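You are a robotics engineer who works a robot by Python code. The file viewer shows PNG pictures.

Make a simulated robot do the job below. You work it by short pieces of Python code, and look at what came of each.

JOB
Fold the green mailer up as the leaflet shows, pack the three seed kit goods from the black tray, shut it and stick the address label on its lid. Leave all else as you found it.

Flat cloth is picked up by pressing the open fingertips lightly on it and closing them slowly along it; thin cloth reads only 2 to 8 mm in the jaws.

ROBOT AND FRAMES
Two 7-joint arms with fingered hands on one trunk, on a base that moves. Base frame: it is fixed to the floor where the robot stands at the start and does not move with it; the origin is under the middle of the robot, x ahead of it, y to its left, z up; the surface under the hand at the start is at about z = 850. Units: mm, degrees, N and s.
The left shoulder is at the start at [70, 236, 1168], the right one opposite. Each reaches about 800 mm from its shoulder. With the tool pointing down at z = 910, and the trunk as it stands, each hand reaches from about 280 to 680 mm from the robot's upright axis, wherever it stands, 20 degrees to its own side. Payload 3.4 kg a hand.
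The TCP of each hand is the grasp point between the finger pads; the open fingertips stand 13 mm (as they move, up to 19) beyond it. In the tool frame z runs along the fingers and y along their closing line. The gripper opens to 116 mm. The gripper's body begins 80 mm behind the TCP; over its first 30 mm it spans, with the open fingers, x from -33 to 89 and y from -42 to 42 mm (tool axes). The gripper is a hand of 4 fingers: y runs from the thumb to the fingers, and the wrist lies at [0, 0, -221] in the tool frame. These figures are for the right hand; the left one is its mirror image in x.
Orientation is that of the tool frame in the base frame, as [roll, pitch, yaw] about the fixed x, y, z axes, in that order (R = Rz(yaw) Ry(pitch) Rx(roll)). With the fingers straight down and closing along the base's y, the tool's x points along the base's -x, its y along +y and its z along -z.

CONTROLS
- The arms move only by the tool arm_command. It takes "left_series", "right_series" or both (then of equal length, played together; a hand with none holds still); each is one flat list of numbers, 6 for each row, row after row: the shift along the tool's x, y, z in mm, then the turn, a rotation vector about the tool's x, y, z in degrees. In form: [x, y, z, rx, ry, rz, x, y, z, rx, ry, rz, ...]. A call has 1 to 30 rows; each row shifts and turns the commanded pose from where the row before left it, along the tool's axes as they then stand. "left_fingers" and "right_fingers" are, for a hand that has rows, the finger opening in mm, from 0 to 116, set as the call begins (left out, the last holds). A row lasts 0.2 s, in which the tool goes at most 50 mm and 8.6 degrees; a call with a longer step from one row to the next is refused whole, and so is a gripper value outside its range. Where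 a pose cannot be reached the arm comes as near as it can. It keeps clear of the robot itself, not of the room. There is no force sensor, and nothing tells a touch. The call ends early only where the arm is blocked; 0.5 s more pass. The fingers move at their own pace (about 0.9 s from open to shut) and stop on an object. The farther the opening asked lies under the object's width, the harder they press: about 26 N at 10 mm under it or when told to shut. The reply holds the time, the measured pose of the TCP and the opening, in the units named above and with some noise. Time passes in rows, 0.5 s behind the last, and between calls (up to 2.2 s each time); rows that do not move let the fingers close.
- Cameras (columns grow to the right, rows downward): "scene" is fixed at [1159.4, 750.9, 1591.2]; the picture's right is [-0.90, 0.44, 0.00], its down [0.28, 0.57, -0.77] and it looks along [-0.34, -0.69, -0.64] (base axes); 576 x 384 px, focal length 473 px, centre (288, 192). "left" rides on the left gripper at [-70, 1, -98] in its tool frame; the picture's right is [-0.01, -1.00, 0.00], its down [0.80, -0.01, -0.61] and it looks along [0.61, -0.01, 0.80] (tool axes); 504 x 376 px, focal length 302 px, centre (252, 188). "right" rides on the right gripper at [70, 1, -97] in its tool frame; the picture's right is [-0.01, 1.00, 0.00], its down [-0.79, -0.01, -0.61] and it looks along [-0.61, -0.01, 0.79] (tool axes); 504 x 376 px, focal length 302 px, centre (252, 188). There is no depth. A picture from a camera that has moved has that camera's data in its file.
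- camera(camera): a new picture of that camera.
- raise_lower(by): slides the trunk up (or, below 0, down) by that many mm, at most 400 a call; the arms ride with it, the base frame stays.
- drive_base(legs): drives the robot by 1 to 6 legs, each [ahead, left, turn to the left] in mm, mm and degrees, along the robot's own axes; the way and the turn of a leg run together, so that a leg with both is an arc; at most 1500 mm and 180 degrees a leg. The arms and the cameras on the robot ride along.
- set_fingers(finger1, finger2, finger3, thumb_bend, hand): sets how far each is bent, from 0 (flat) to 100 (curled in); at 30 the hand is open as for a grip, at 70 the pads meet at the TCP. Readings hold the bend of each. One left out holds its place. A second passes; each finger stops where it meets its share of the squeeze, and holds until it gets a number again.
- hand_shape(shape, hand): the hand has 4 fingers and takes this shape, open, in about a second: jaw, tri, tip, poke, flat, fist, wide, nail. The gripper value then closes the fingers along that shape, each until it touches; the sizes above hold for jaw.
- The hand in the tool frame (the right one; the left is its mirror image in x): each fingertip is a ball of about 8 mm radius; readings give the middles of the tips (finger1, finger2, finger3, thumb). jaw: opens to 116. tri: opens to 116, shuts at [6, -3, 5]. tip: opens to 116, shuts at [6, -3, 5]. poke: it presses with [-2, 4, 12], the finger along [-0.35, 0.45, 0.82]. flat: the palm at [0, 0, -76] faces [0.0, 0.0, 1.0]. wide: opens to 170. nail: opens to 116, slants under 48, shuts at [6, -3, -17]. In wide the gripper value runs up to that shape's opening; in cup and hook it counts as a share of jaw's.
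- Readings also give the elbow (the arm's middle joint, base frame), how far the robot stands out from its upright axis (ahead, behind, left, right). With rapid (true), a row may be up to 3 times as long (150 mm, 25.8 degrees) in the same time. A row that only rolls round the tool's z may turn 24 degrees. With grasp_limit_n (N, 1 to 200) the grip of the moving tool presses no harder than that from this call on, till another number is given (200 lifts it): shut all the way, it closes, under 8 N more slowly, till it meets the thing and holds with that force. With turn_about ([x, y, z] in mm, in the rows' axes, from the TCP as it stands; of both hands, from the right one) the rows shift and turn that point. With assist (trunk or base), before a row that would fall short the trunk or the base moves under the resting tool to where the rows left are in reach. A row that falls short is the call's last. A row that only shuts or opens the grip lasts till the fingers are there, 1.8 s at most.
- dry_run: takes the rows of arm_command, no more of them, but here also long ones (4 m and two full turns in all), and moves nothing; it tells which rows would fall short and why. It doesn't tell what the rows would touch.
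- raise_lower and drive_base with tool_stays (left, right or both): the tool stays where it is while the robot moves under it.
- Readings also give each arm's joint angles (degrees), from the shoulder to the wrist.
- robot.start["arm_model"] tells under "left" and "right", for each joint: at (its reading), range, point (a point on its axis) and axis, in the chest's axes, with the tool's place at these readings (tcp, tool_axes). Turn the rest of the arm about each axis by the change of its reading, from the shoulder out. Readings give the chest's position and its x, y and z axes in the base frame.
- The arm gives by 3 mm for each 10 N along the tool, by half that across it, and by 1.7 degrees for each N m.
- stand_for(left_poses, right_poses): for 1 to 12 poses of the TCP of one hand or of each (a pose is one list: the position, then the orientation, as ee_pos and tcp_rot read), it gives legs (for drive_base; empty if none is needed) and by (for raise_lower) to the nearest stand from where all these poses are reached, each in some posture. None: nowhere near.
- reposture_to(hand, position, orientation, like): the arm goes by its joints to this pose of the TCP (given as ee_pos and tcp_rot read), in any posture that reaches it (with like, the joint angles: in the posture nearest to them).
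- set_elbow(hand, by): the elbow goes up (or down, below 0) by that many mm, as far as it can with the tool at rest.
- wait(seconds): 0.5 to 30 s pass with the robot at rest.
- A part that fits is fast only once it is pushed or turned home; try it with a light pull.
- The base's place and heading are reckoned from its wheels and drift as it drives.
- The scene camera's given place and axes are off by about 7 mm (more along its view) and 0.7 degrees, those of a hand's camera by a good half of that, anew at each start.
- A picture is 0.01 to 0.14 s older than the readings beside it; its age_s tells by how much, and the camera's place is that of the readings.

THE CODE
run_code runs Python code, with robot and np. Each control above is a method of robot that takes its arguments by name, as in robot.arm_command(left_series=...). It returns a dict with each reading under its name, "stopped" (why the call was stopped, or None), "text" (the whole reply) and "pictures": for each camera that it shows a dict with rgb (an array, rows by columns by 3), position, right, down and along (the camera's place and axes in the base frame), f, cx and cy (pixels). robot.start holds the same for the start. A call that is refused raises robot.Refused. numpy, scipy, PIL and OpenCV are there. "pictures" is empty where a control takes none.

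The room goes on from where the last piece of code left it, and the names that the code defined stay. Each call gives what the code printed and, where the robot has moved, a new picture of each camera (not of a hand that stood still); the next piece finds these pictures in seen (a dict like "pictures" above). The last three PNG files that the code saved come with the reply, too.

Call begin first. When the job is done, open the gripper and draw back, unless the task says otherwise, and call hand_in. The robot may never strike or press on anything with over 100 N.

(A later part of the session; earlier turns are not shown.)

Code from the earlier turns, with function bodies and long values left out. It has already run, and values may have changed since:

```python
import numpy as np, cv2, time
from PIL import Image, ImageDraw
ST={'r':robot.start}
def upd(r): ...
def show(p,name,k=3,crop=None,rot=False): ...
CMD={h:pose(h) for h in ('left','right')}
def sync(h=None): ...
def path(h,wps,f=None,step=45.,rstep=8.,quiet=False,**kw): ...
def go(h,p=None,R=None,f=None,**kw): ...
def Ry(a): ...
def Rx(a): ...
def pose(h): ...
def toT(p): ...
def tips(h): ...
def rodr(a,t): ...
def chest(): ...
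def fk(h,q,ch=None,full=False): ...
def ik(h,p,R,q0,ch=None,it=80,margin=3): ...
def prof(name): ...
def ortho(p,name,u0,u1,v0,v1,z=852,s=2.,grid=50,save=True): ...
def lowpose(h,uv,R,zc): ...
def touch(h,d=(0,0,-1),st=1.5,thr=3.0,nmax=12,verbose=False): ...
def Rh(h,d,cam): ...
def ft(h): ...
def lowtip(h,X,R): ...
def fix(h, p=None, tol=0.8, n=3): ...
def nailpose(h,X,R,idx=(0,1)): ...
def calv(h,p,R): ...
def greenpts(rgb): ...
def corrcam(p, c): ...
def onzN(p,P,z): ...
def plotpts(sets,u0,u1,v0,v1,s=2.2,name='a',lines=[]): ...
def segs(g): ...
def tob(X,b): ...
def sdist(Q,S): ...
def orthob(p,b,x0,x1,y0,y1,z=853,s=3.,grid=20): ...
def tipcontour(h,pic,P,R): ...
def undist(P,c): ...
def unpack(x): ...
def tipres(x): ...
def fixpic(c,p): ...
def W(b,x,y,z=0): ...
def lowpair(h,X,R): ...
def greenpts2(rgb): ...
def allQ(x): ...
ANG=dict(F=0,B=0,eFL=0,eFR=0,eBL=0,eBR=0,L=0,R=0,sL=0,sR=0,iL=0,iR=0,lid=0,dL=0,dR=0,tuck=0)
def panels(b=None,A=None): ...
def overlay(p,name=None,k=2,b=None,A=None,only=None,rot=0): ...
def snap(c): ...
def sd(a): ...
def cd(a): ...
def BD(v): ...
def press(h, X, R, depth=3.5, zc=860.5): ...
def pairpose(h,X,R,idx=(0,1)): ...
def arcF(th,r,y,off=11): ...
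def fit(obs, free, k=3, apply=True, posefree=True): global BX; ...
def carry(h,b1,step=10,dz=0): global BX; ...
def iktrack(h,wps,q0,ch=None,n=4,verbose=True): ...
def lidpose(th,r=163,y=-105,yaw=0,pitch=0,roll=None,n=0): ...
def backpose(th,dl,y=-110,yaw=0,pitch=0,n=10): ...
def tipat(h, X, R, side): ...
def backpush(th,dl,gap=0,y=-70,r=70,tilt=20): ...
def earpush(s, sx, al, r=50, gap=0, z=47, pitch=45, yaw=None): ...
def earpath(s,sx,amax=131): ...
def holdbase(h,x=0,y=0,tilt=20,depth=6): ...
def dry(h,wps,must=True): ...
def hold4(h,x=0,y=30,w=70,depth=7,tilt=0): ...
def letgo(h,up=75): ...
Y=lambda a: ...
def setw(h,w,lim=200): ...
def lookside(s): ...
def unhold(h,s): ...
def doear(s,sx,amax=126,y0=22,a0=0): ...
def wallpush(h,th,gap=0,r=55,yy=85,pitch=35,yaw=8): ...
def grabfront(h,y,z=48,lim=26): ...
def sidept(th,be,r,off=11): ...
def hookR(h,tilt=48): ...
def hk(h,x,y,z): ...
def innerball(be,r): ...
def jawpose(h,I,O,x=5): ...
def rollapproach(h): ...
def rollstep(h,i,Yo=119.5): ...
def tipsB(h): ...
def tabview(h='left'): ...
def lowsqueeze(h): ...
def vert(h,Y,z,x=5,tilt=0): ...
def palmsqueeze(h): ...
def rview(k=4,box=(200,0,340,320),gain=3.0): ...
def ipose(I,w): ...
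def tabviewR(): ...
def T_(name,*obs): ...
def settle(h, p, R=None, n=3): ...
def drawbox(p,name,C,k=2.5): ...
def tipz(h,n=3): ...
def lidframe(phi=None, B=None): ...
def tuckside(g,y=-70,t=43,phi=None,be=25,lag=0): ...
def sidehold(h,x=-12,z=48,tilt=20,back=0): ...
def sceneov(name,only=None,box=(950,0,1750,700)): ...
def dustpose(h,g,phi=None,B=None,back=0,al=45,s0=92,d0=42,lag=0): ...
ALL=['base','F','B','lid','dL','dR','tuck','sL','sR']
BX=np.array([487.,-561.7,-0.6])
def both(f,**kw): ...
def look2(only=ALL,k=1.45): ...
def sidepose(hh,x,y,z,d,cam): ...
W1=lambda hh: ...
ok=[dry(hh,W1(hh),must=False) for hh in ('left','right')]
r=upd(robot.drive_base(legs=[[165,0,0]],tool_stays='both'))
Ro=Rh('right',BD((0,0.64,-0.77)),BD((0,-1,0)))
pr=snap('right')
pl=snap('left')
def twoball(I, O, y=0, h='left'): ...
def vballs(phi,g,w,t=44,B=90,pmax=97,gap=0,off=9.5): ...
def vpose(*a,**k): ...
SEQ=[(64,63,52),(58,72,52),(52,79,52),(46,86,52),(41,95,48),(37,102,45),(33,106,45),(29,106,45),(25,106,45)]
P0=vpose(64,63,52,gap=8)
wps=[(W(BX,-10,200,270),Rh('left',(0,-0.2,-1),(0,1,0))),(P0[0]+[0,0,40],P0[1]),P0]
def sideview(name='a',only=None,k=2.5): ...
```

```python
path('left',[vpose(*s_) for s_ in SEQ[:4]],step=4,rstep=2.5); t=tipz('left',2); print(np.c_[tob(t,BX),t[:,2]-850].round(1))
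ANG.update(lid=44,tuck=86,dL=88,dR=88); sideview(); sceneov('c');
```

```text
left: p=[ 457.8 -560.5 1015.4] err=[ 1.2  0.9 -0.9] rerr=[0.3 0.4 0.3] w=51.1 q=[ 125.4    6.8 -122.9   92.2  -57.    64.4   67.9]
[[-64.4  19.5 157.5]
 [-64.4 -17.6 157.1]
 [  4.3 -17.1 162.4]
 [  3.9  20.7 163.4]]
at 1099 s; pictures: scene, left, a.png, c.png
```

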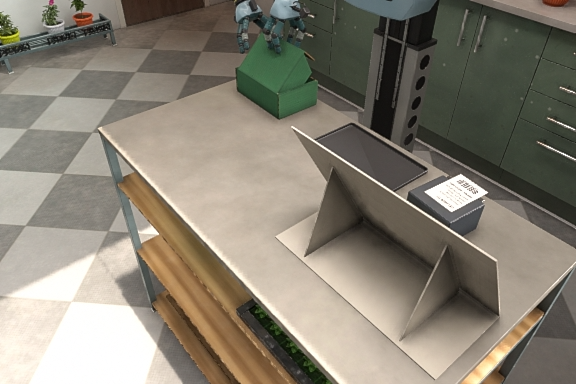

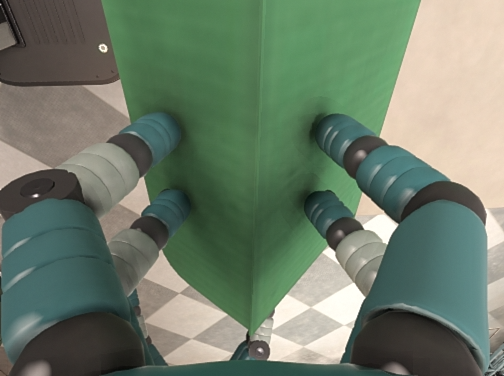

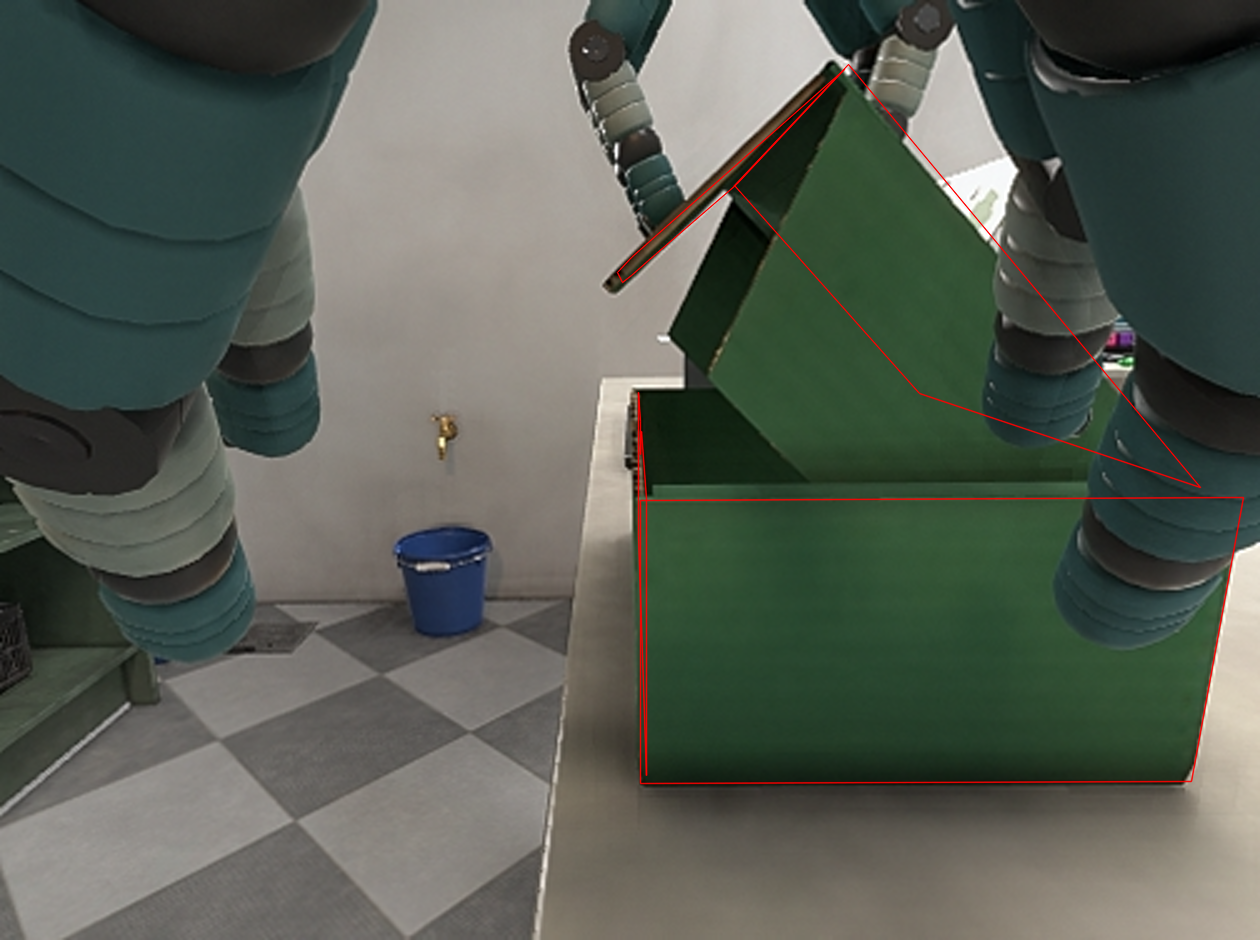

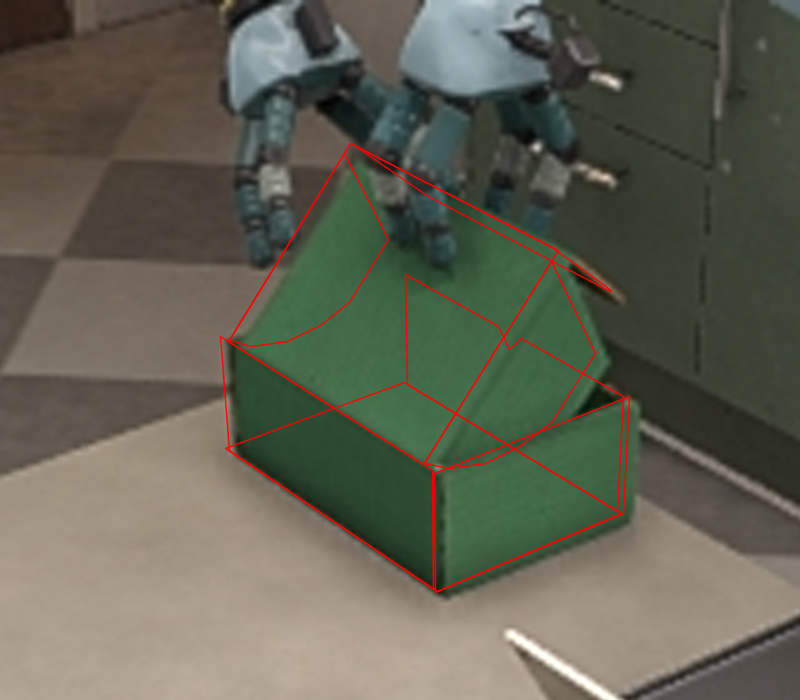

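```python
go('left',*vpose(*SEQ[4]),f=48,step=3,rstep=2.5,quiet=True)
go('left',*vpose(*SEQ[5]),f=45,step=3,rstep=2.5,quiet=True)
go('left',*vpose(34,105,45),step=3,rstep=2.5); t=tipz('left',2); print(np.c_[tob(t,BX),t[:,2]-850].round(1))
ANG.update(lid=56,tuck=105); sideview(); sceneov('c');
```

```text
left: p=[ 446.8 -560.3  987.7] err=[ 1.7  1.  -0.3] rerr=[0.1 0.4 0.1] w=45.0 q=[ 140.5   -3.6 -133.   114.7  -85.    41.6  106.9]
[[-65.6  20.2 119.3]
 [-65.5 -18.2 117.6]
 [-11.4 -17.6 147.8]
 [-10.7  20.4 147.7]]
at 1104 s; pictures: scene, left, a.png, c.png
```

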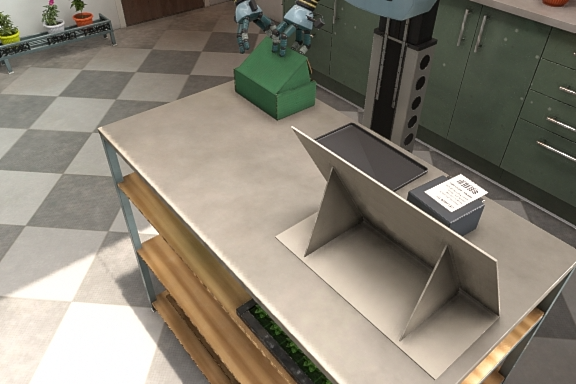

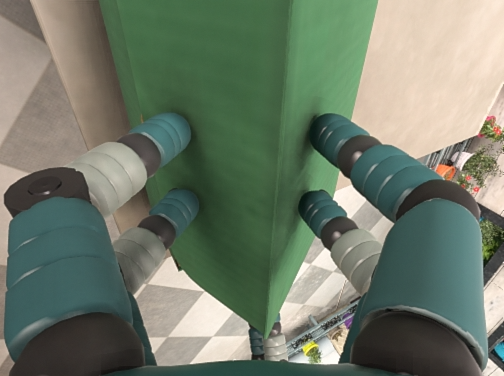

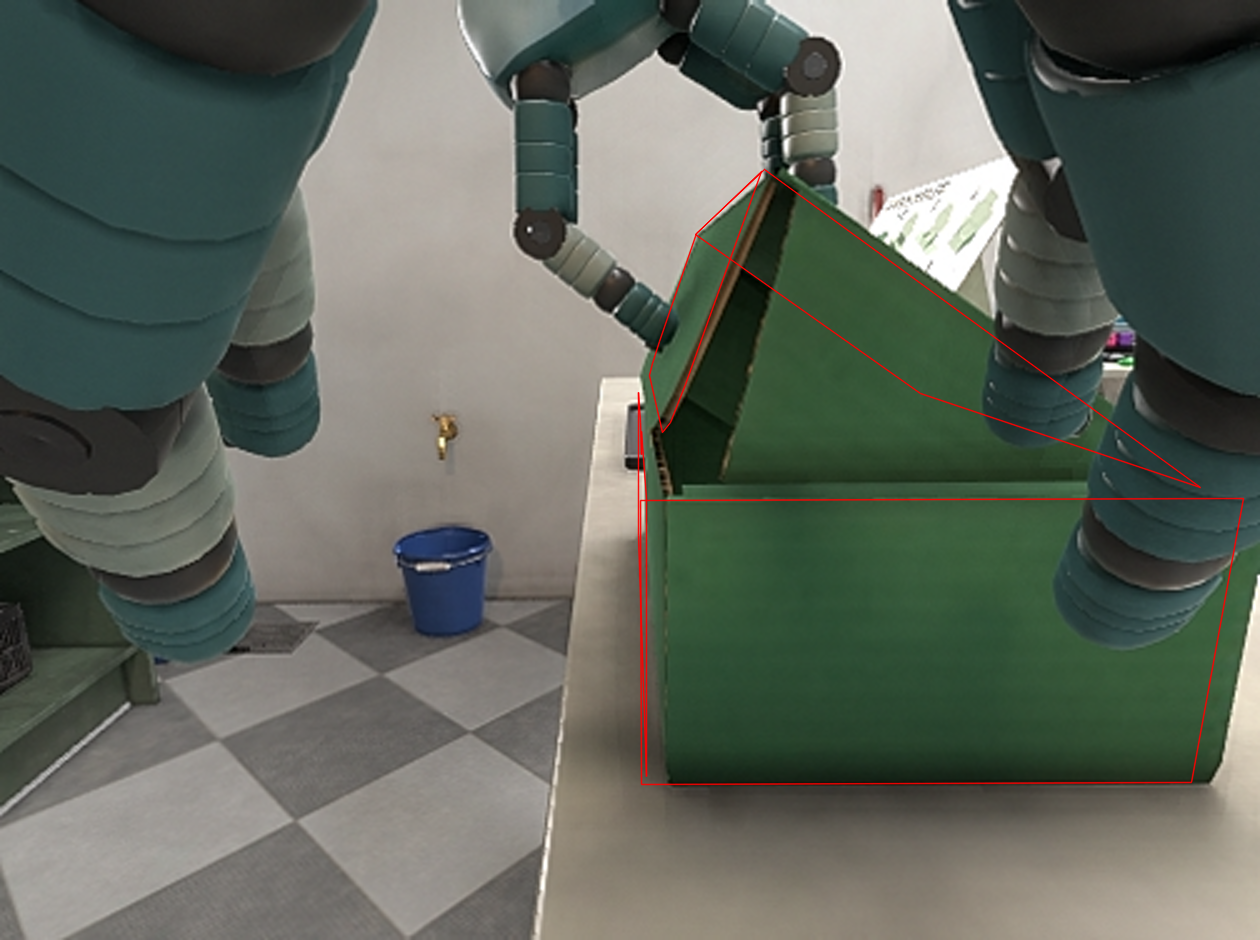

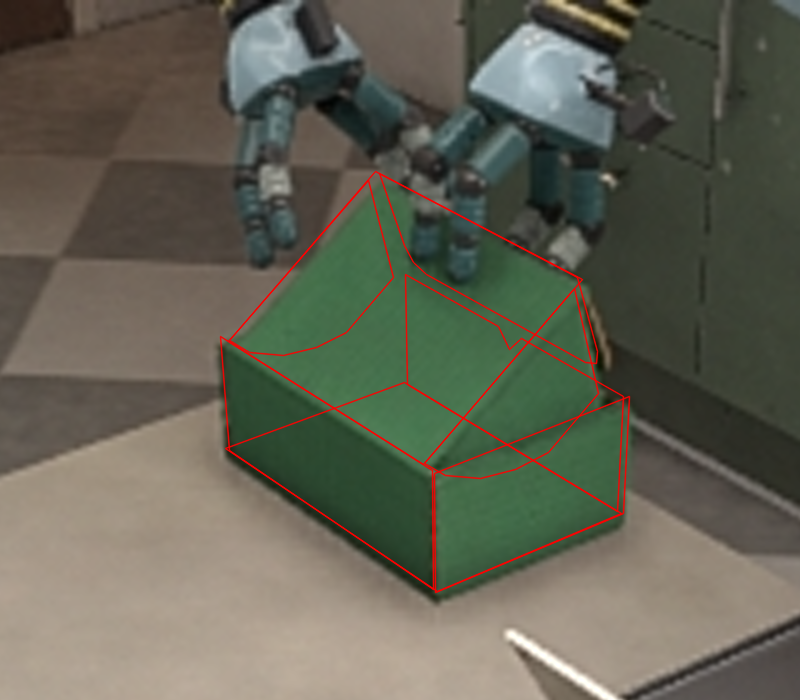

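```python
I,O=vballs(34,105,45); d=(I-O)/np.linalg.norm(I-O)
P,w,pit=twoball(O+d*(39+16),O); go('left',*P,f=39,step=1,quiet=True); upd(robot.wait(seconds=0.7)); t=tipz('left',1); print(np.c_[tob(t,BX),t[:,2]-850].round(1),ST['r']['left_gripper_width'])
sideview(); show(snap('left'),'b',2)
```

```text
[[-65.8  19.5 118.3]
 [-65.3 -18.4 119.1]
 [-16.3 -18.1 145.3]
 [-16.3  18.7 145.3]] 38.9
at 1107 s; pictures: scene, left, a.png, b.png
```

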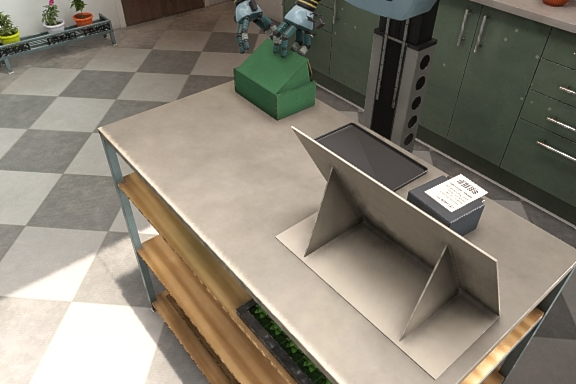

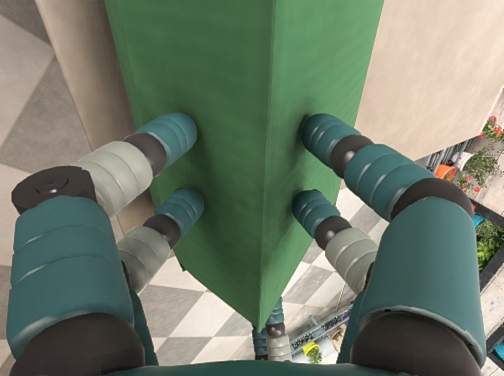

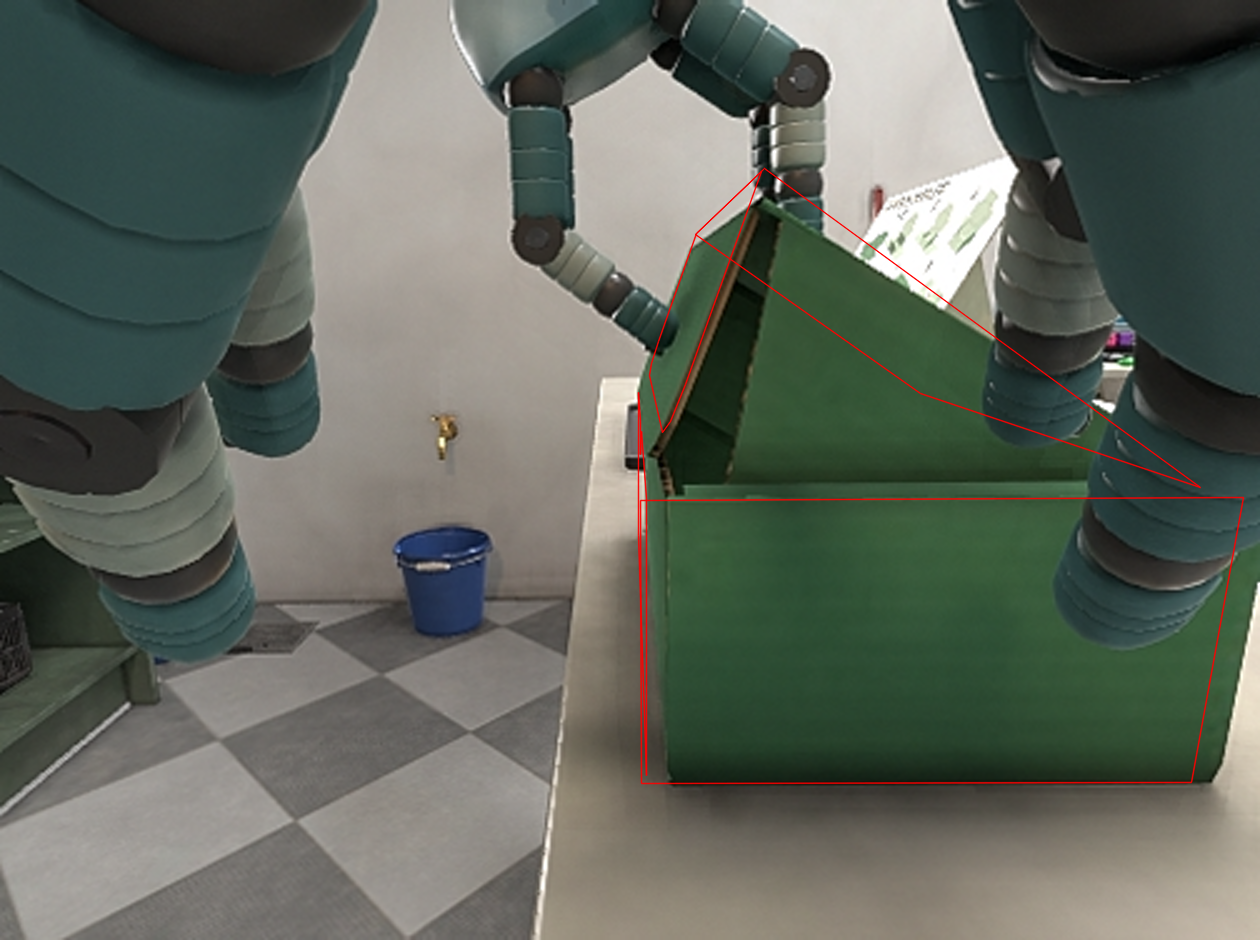

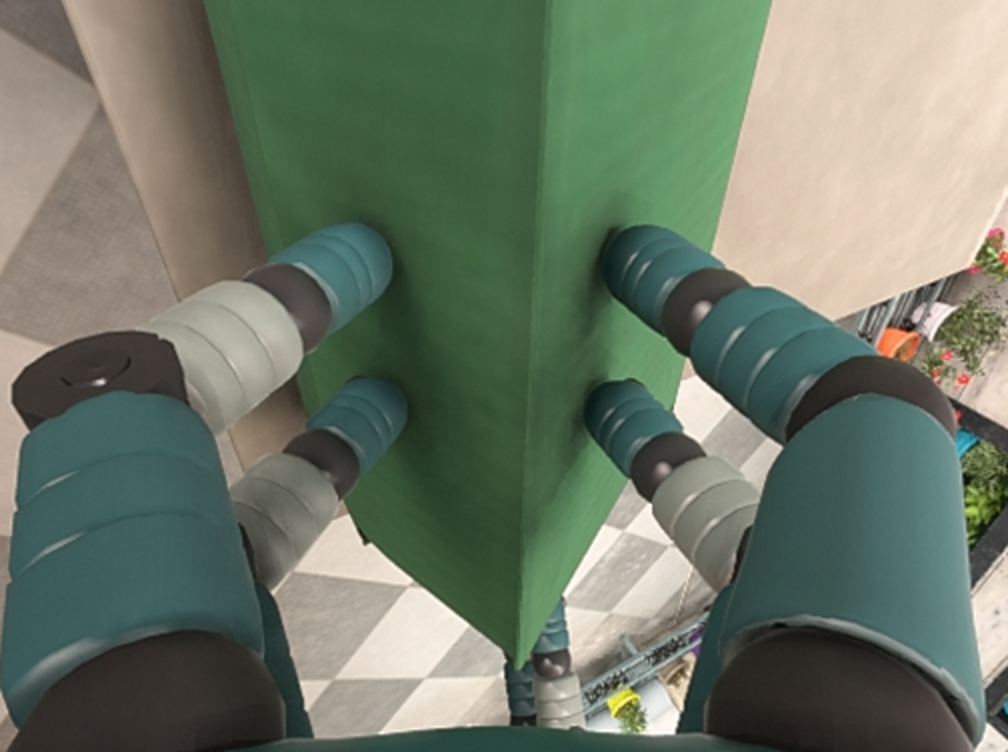

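```python
BX[0]=494.7
go('left',*vpose(36,99,45),f=45,step=3,rstep=2.5,quiet=True)
go('left',*vpose(42,88,52),f=52,step=3,rstep=2.5,quiet=True)
go('left',*vpose(47,76,52),step=3,rstep=2.5); upd(robot.wait(seconds=0.5))
ANG.update(lid=43,tuck=76); sideview(); sceneov('c');
def blockpose(y=0,z=42,gap=0,up=0):
    R=Rh('right',BD((-sd(6),0,-cd(6))),BD((1,0,0)))
    tip=W(BX,73+7+gap,y,z+up); return tip+19*R[:,0]-5*R[:,2],R
print(blockpose()[0])
```

```text
left: p=[ 464.8 -561.2 1019.2] err=[ 2.5  0.1 -4.1] rerr=[ 0.2 -0.1 -0.1] w=51.7 q=[ 123.     6.2 -121.8   86.2  -53.2   69.    62.7]
[ 594.1 -562.7  895. ]
at 1113 s; pictures: scene, left, a.png, c.png
```

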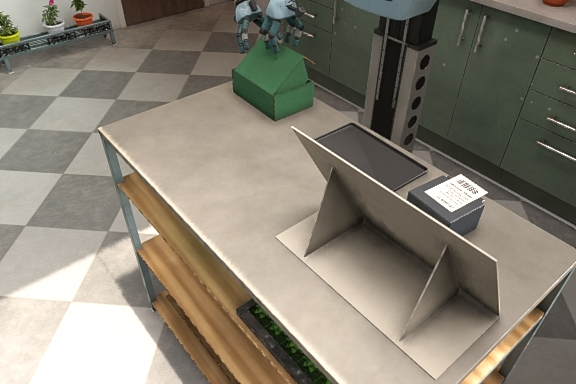

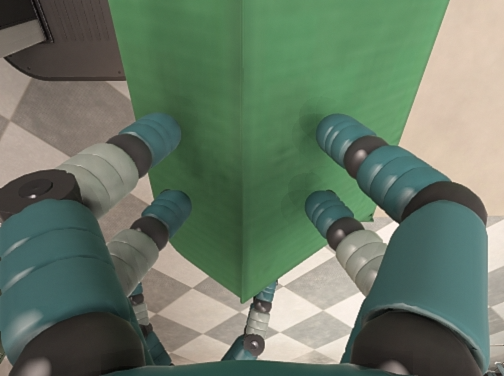

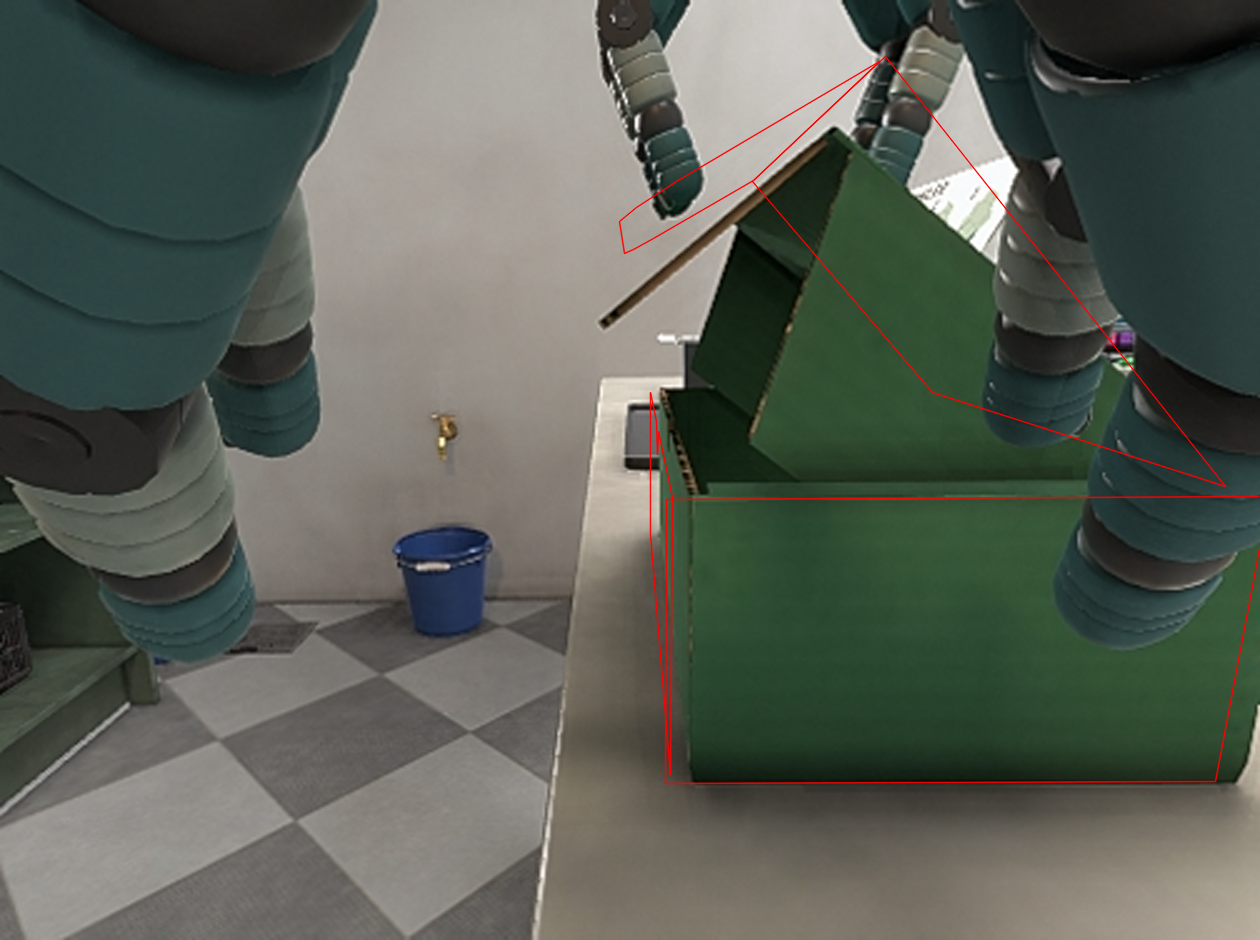

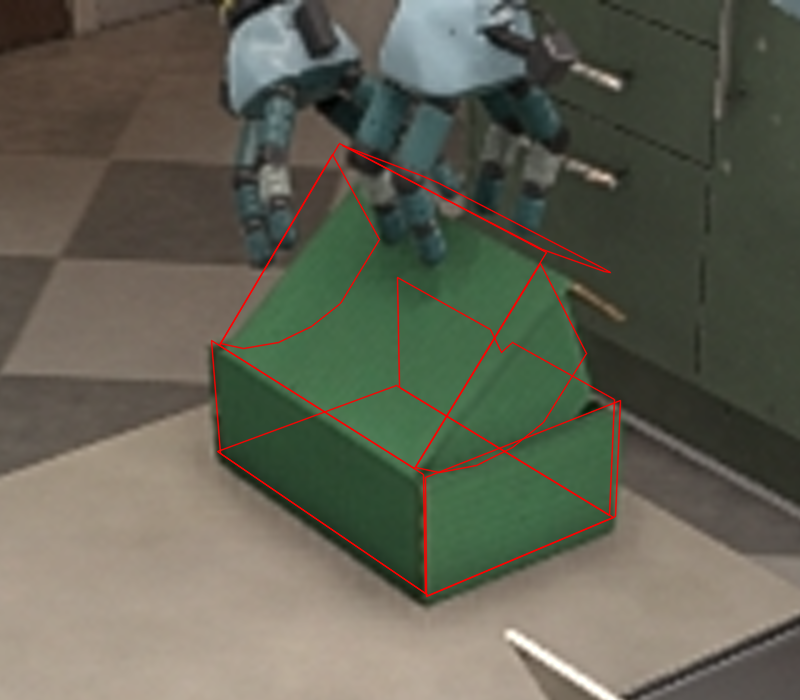

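```python
p=snap('right')
def fl(u,v): return (1260-u,940-v)   # undo the 180 degree turn of the side view
obs=[(p,'R',-73,-110.5,*fl(692,781)),(p,'R',73,-110.5,*fl(1237,781)),(p,'F',-149,105.5,*fl(662,390)),(p,'F',-149,-105.5,*fl(696,495)),(p,'lid',288,-97,*fl(834,130)),(p,'tuck',358,-77,*fl(602,325)),(p,'lid',288,97,*fl(737,222))]
ANG['B']=91; fit(obs,['lid','tuck'],k=2.5); sideview()
go('left',CMD['left'][0]+BD((-25,0,15)),quiet=True)
r=upd(robot.drive_base(legs=[[60,0,0]],tool_stays='both')); print(r['stopped']); sync(); print(chest()[0])
Pb=blockpose(gap=15,up=100); Rm=Rh('right',BD((0,0.2,-1)),BD((1,-0.6,0)))
wpsb=[(W(BX,-20,-220,150),CMD['right'][1]),(W(BX,90,-190,160),Rm),(W(BX,120,-90,150),Pb[1]),Pb]
dry('right',wpsb+[blockpose(gap=10),blockpose()],must=False)
```

```text
pose [ 501.1 -562.4   -1. ] {'lid': 51.2, 'tuck': 76.2} res [2.4 2.  1.2 1.2 1.6 1.4 2.7]
None
[  63.2 -555.8 1197.1]
at 1115 s; pictures: scene, left, a.png
```

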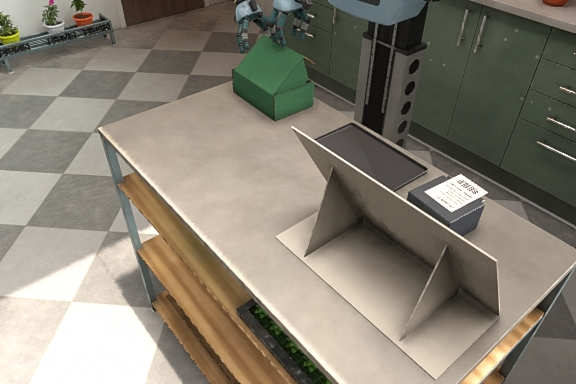

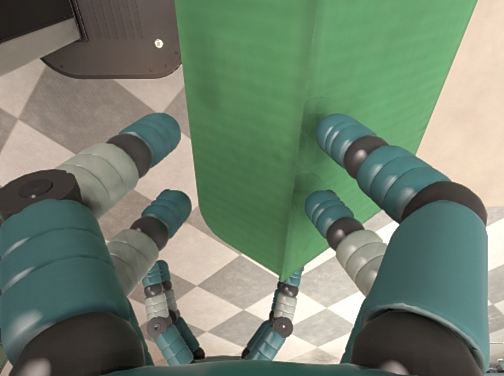

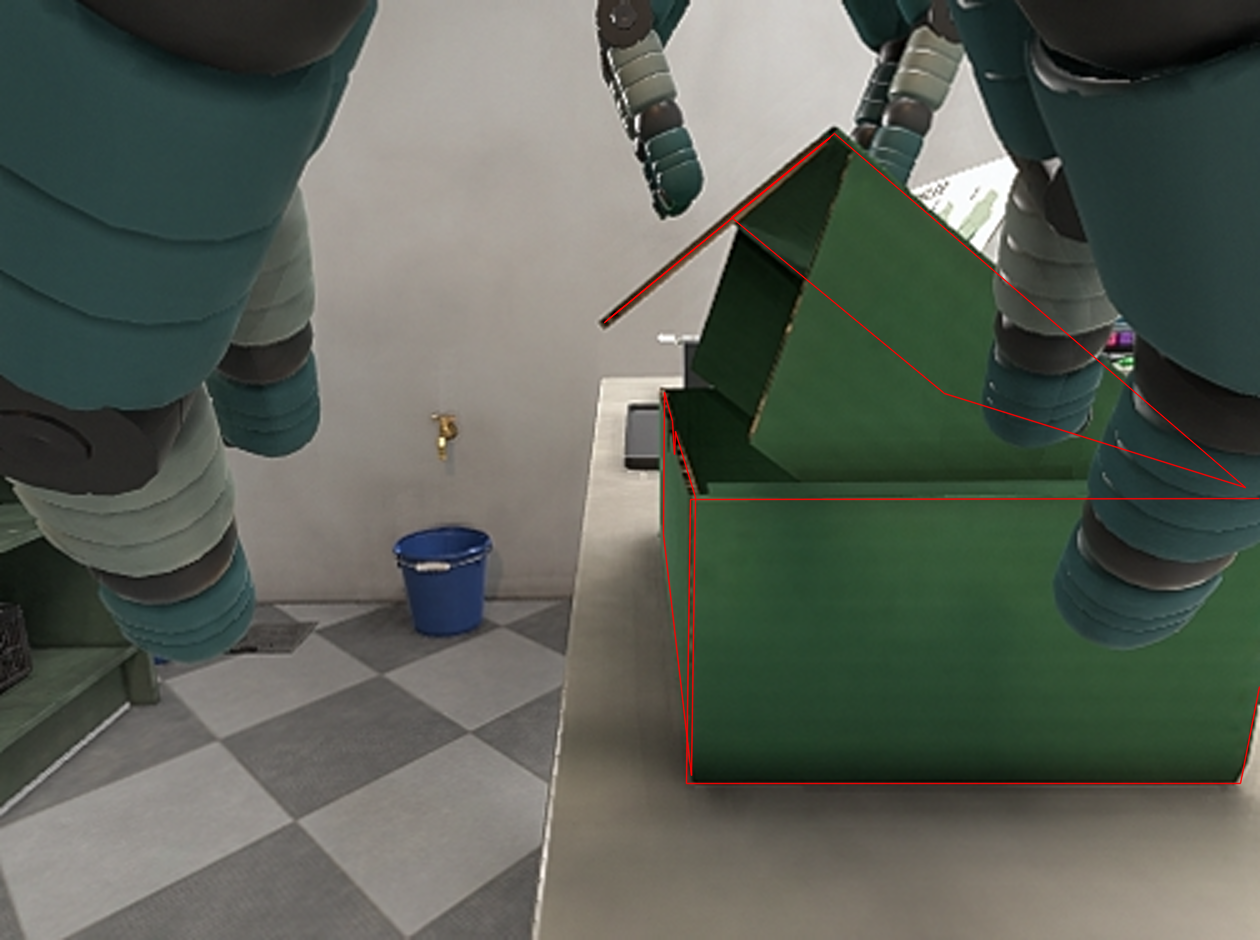

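```python
setw('right',90)
path('right',wpsb,step=30); go('right',*blockpose(z=68,gap=10),step=12); upd(robot.wait(seconds=0.5)); print(tipsB('right'))
overlay(snap('right'),'a',2,only=ALL); sceneov('c');
```

```text
right: p=[ 616.3 -562.2  995.7] err=[0.9 2.2 0.7] rerr=[-0.3  0.1  0.1] w=89.6 q=[  99.9   -0.8 -106.8   46.5  -67.    89.1  -44.3]
 right: p=[ 612.6 -563.1  921.3] err=[2.1 1.2 0.3] rerr=[-0.3  0.1  0.1] w=89.6 q=[  93.2   -1.2 -111.3   47.1  -68.5   81.   -44.2]
[[130.6 -52.5  63.9]
 [ 92.3 -52.1  70.4]
 [ 91.5  54.5  68.5]
 [128.2  54.1  64.6]]
at 1125 s; pictures: scene, right, a.png, c.png
```

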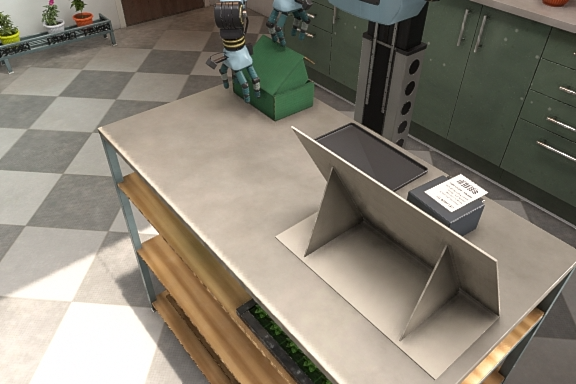

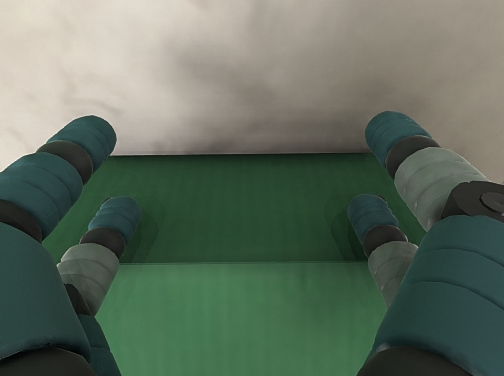

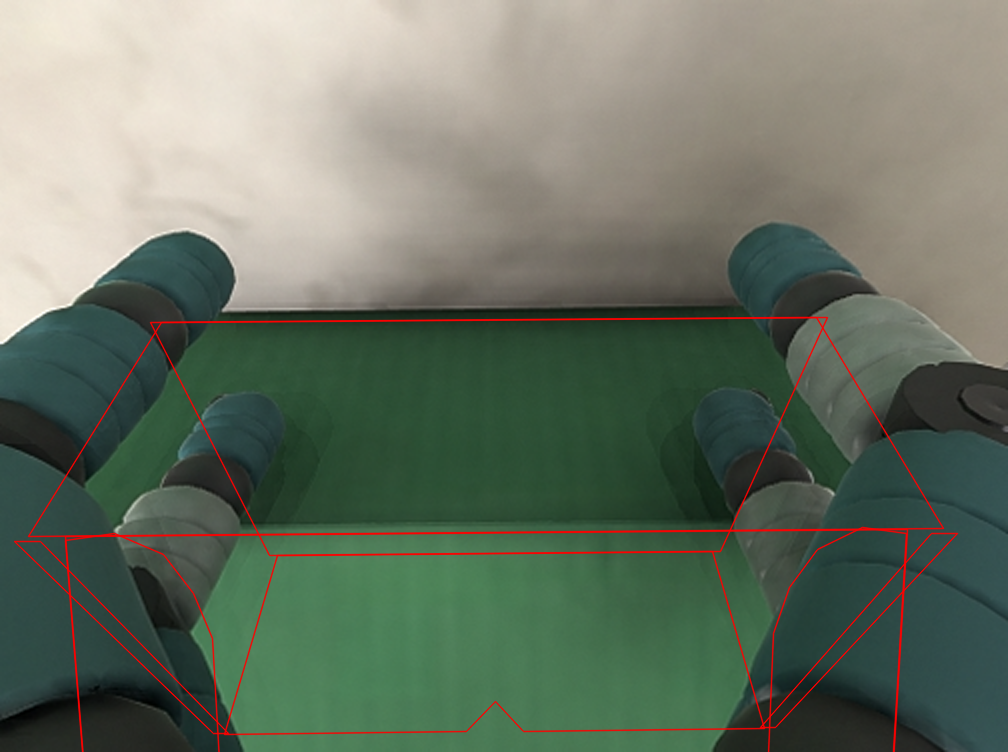

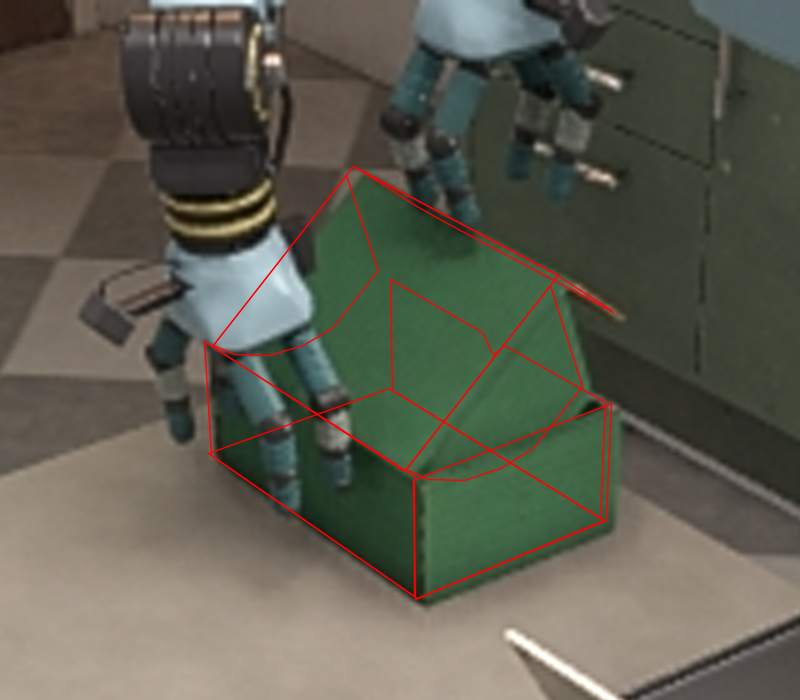

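```python
go('right',*blockpose(z=68,gap=-2),step=3,quiet=True); print(tipsB('right')[1:3].round(1))
kw=dict(B=91,off=8.7)
P0=vpose(38,76,52,B=91,off=16)
dry('left',[P0,vpose(38,90,52,**kw),vpose(35,107,44,**kw),vpose(25,107,44,**kw)])
go('left',*P0,step=10,quiet=True)
path('left',[vpose(38,78,52,**kw),vpose(38,88,52,**kw)],step=3,rstep=2.5,quiet=True)
go('left',*vpose(37,98,47,**kw),f=47,step=3,rstep=2.5,quiet=True)
go('left',*vpose(35,106,43,**kw),f=43,step=3,rstep=2.5); t=tipz('left',2); print(np.c_[tob(t,BX),t[:,2]-850].round(1),vballs(35,106,43,**kw))
ANG.update(lid=54,tuck=106); overlay(snap('left'),'a',2.5,only=['F','lid','tuck']); overlay(snap('right'),'b',2,only=['B','lid']); sceneov('c');
```

```text
[[ 79.4 -53.6  70.6]
 [ 78.6  53.   68.7]]
 left: p=[ 457.8 -559.2  990. ] err=[-0.1  2.4  0.5] rerr=[-0.1  0.4 -0.2] w=44.3 q=[ 147.    -5.3 -129.2  123.9  -86.2   40.9  116.6]
[[-67.1  21.9 121.3]
 [-67.2 -16.6 119.9]
 [-15.7 -16.3 150.8]
 [-15.9  21.3 151.3]] (array([-15.1, 149.8]), array([-66.3, 120.4]))
at 1134 s; pictures: scene, right, left, a.png, b.png, c.png
```

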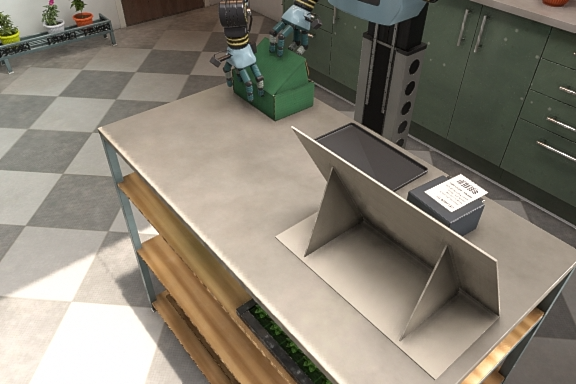

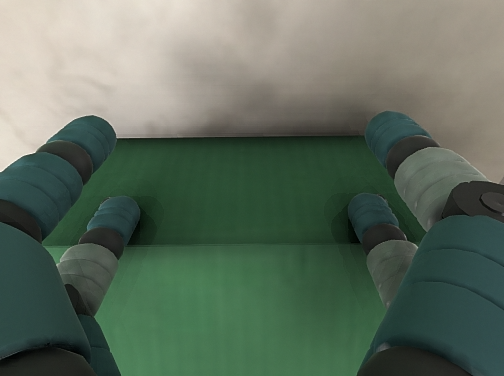

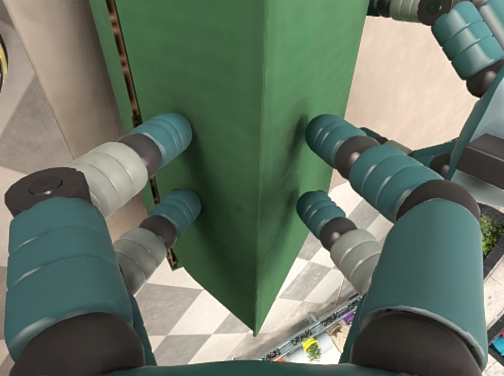

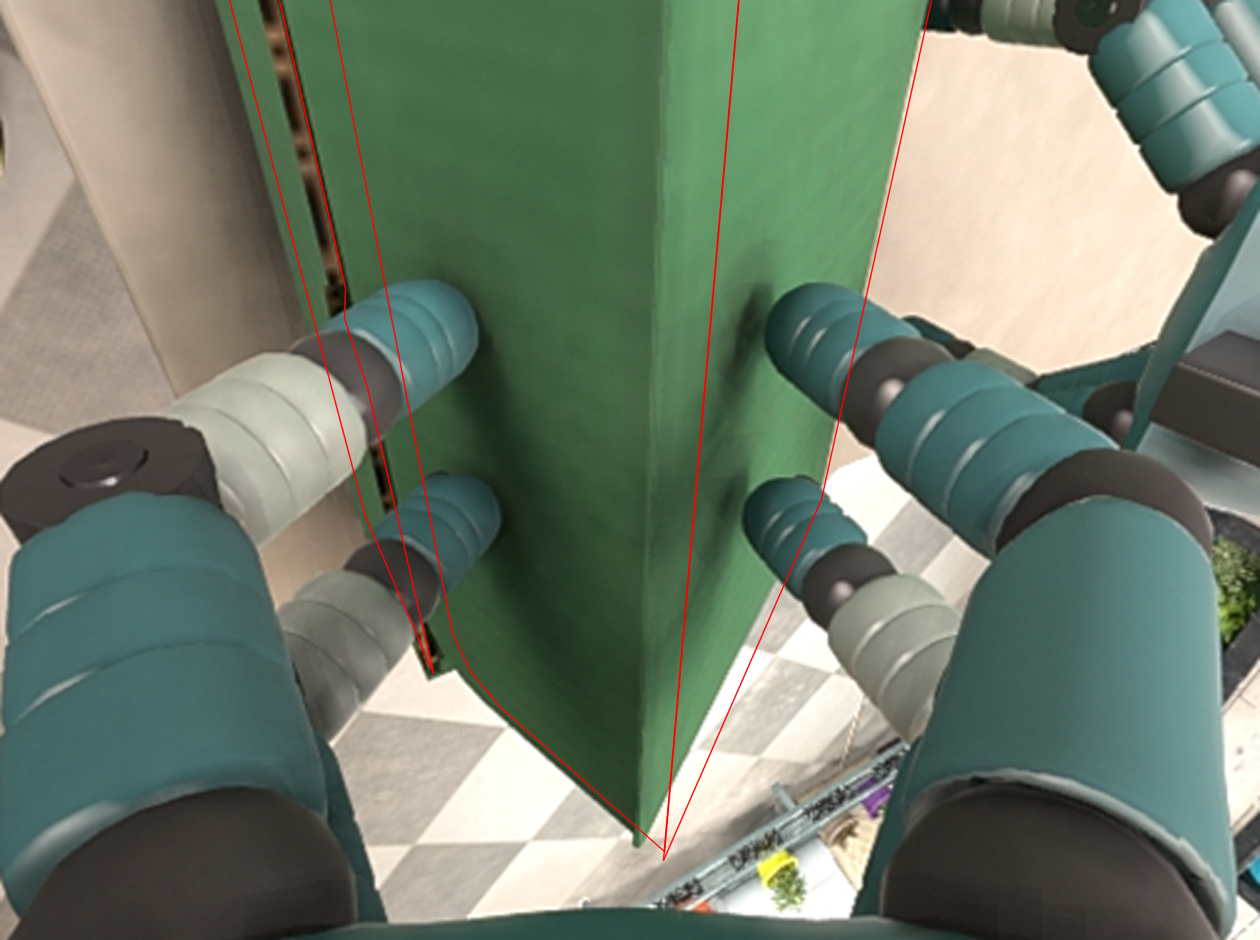

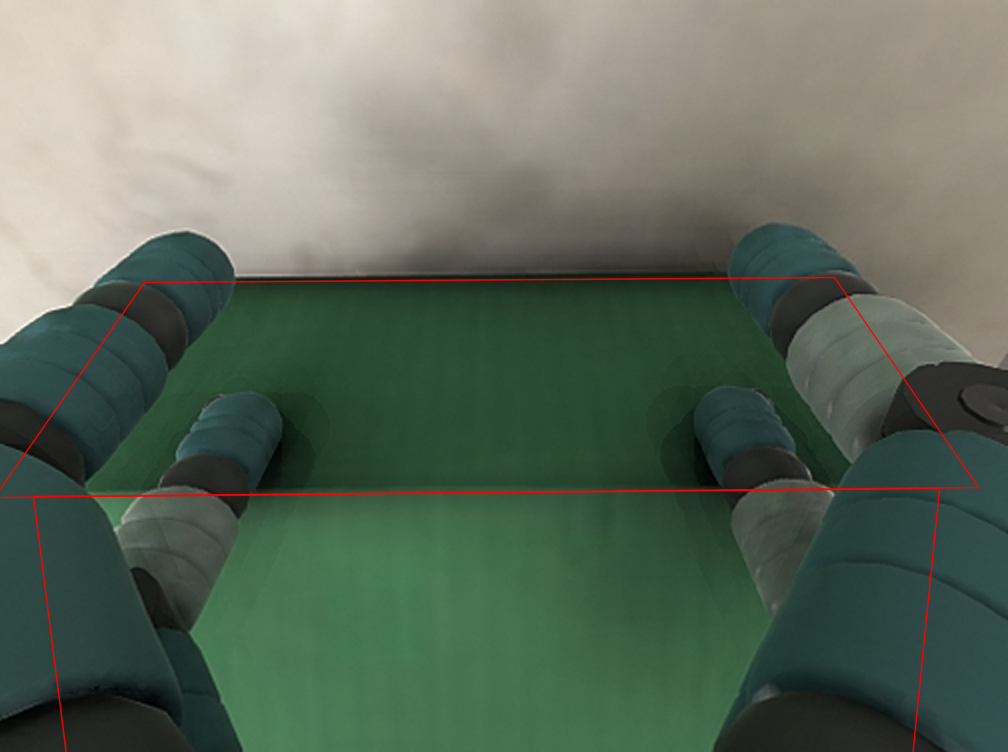

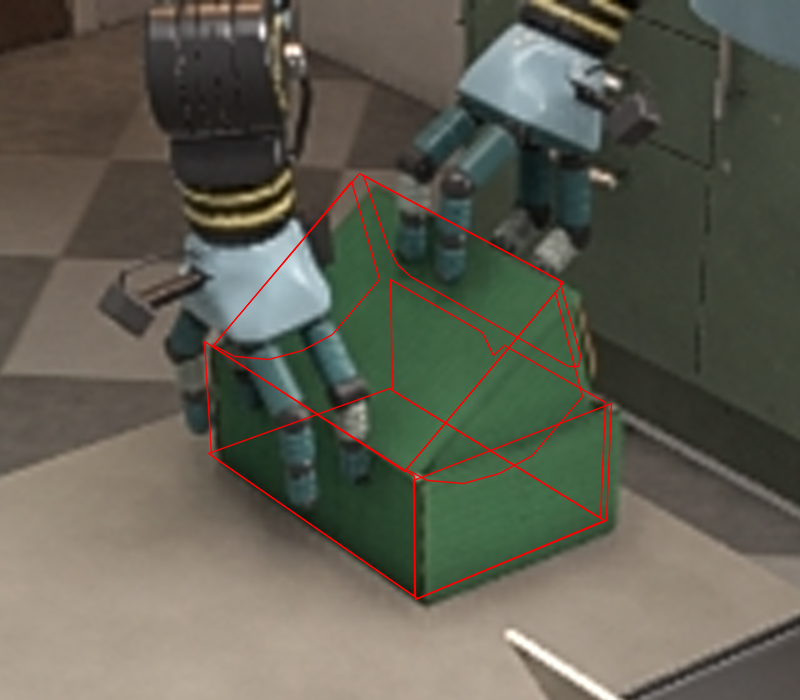

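```python
for s_ in [(31,108,43),(28,108,43),(24,107.5,43)]: print(vballs(*s_,t=38,**kw))
path('left',[vpose(*s_,t=38,**kw) for s_ in [(31,108,43),(28,108,43),(24,107.5,43)]],step=2,rstep=2); t=tipz('left',1); print(np.c_[tob(t,BX),t[:,2]-850].round(1))
ANG.update(lid=65,tuck=107); overlay(snap('left'),'a',2.5,only=['F','lid','tuck']); sceneov('c');
```

```text
(array([-11.6, 138.7]), array([-66., 116.]))
(array([-14.6, 134.4]), array([-67.7, 108.8]))
(array([-18.5, 128.5]), array([-69.8,  99.3]))
 left: p=[ 453.2 -559.4  969.2] err=[-1.3  2.2  1. ] rerr=[ 0.2  0.  -0. ] w=42.4 q=[ 144.2   -7.6 -130.3  124.3  -91.9   40.9  122.8]
[[-72.2  20.7 101.3]
 [-71.3 -16.8  99. ]
 [-20.1 -17.4 130. ]
 [-18.9  20.7 129.5]]
at 1137 s; pictures: scene, left, a.png, c.png
```

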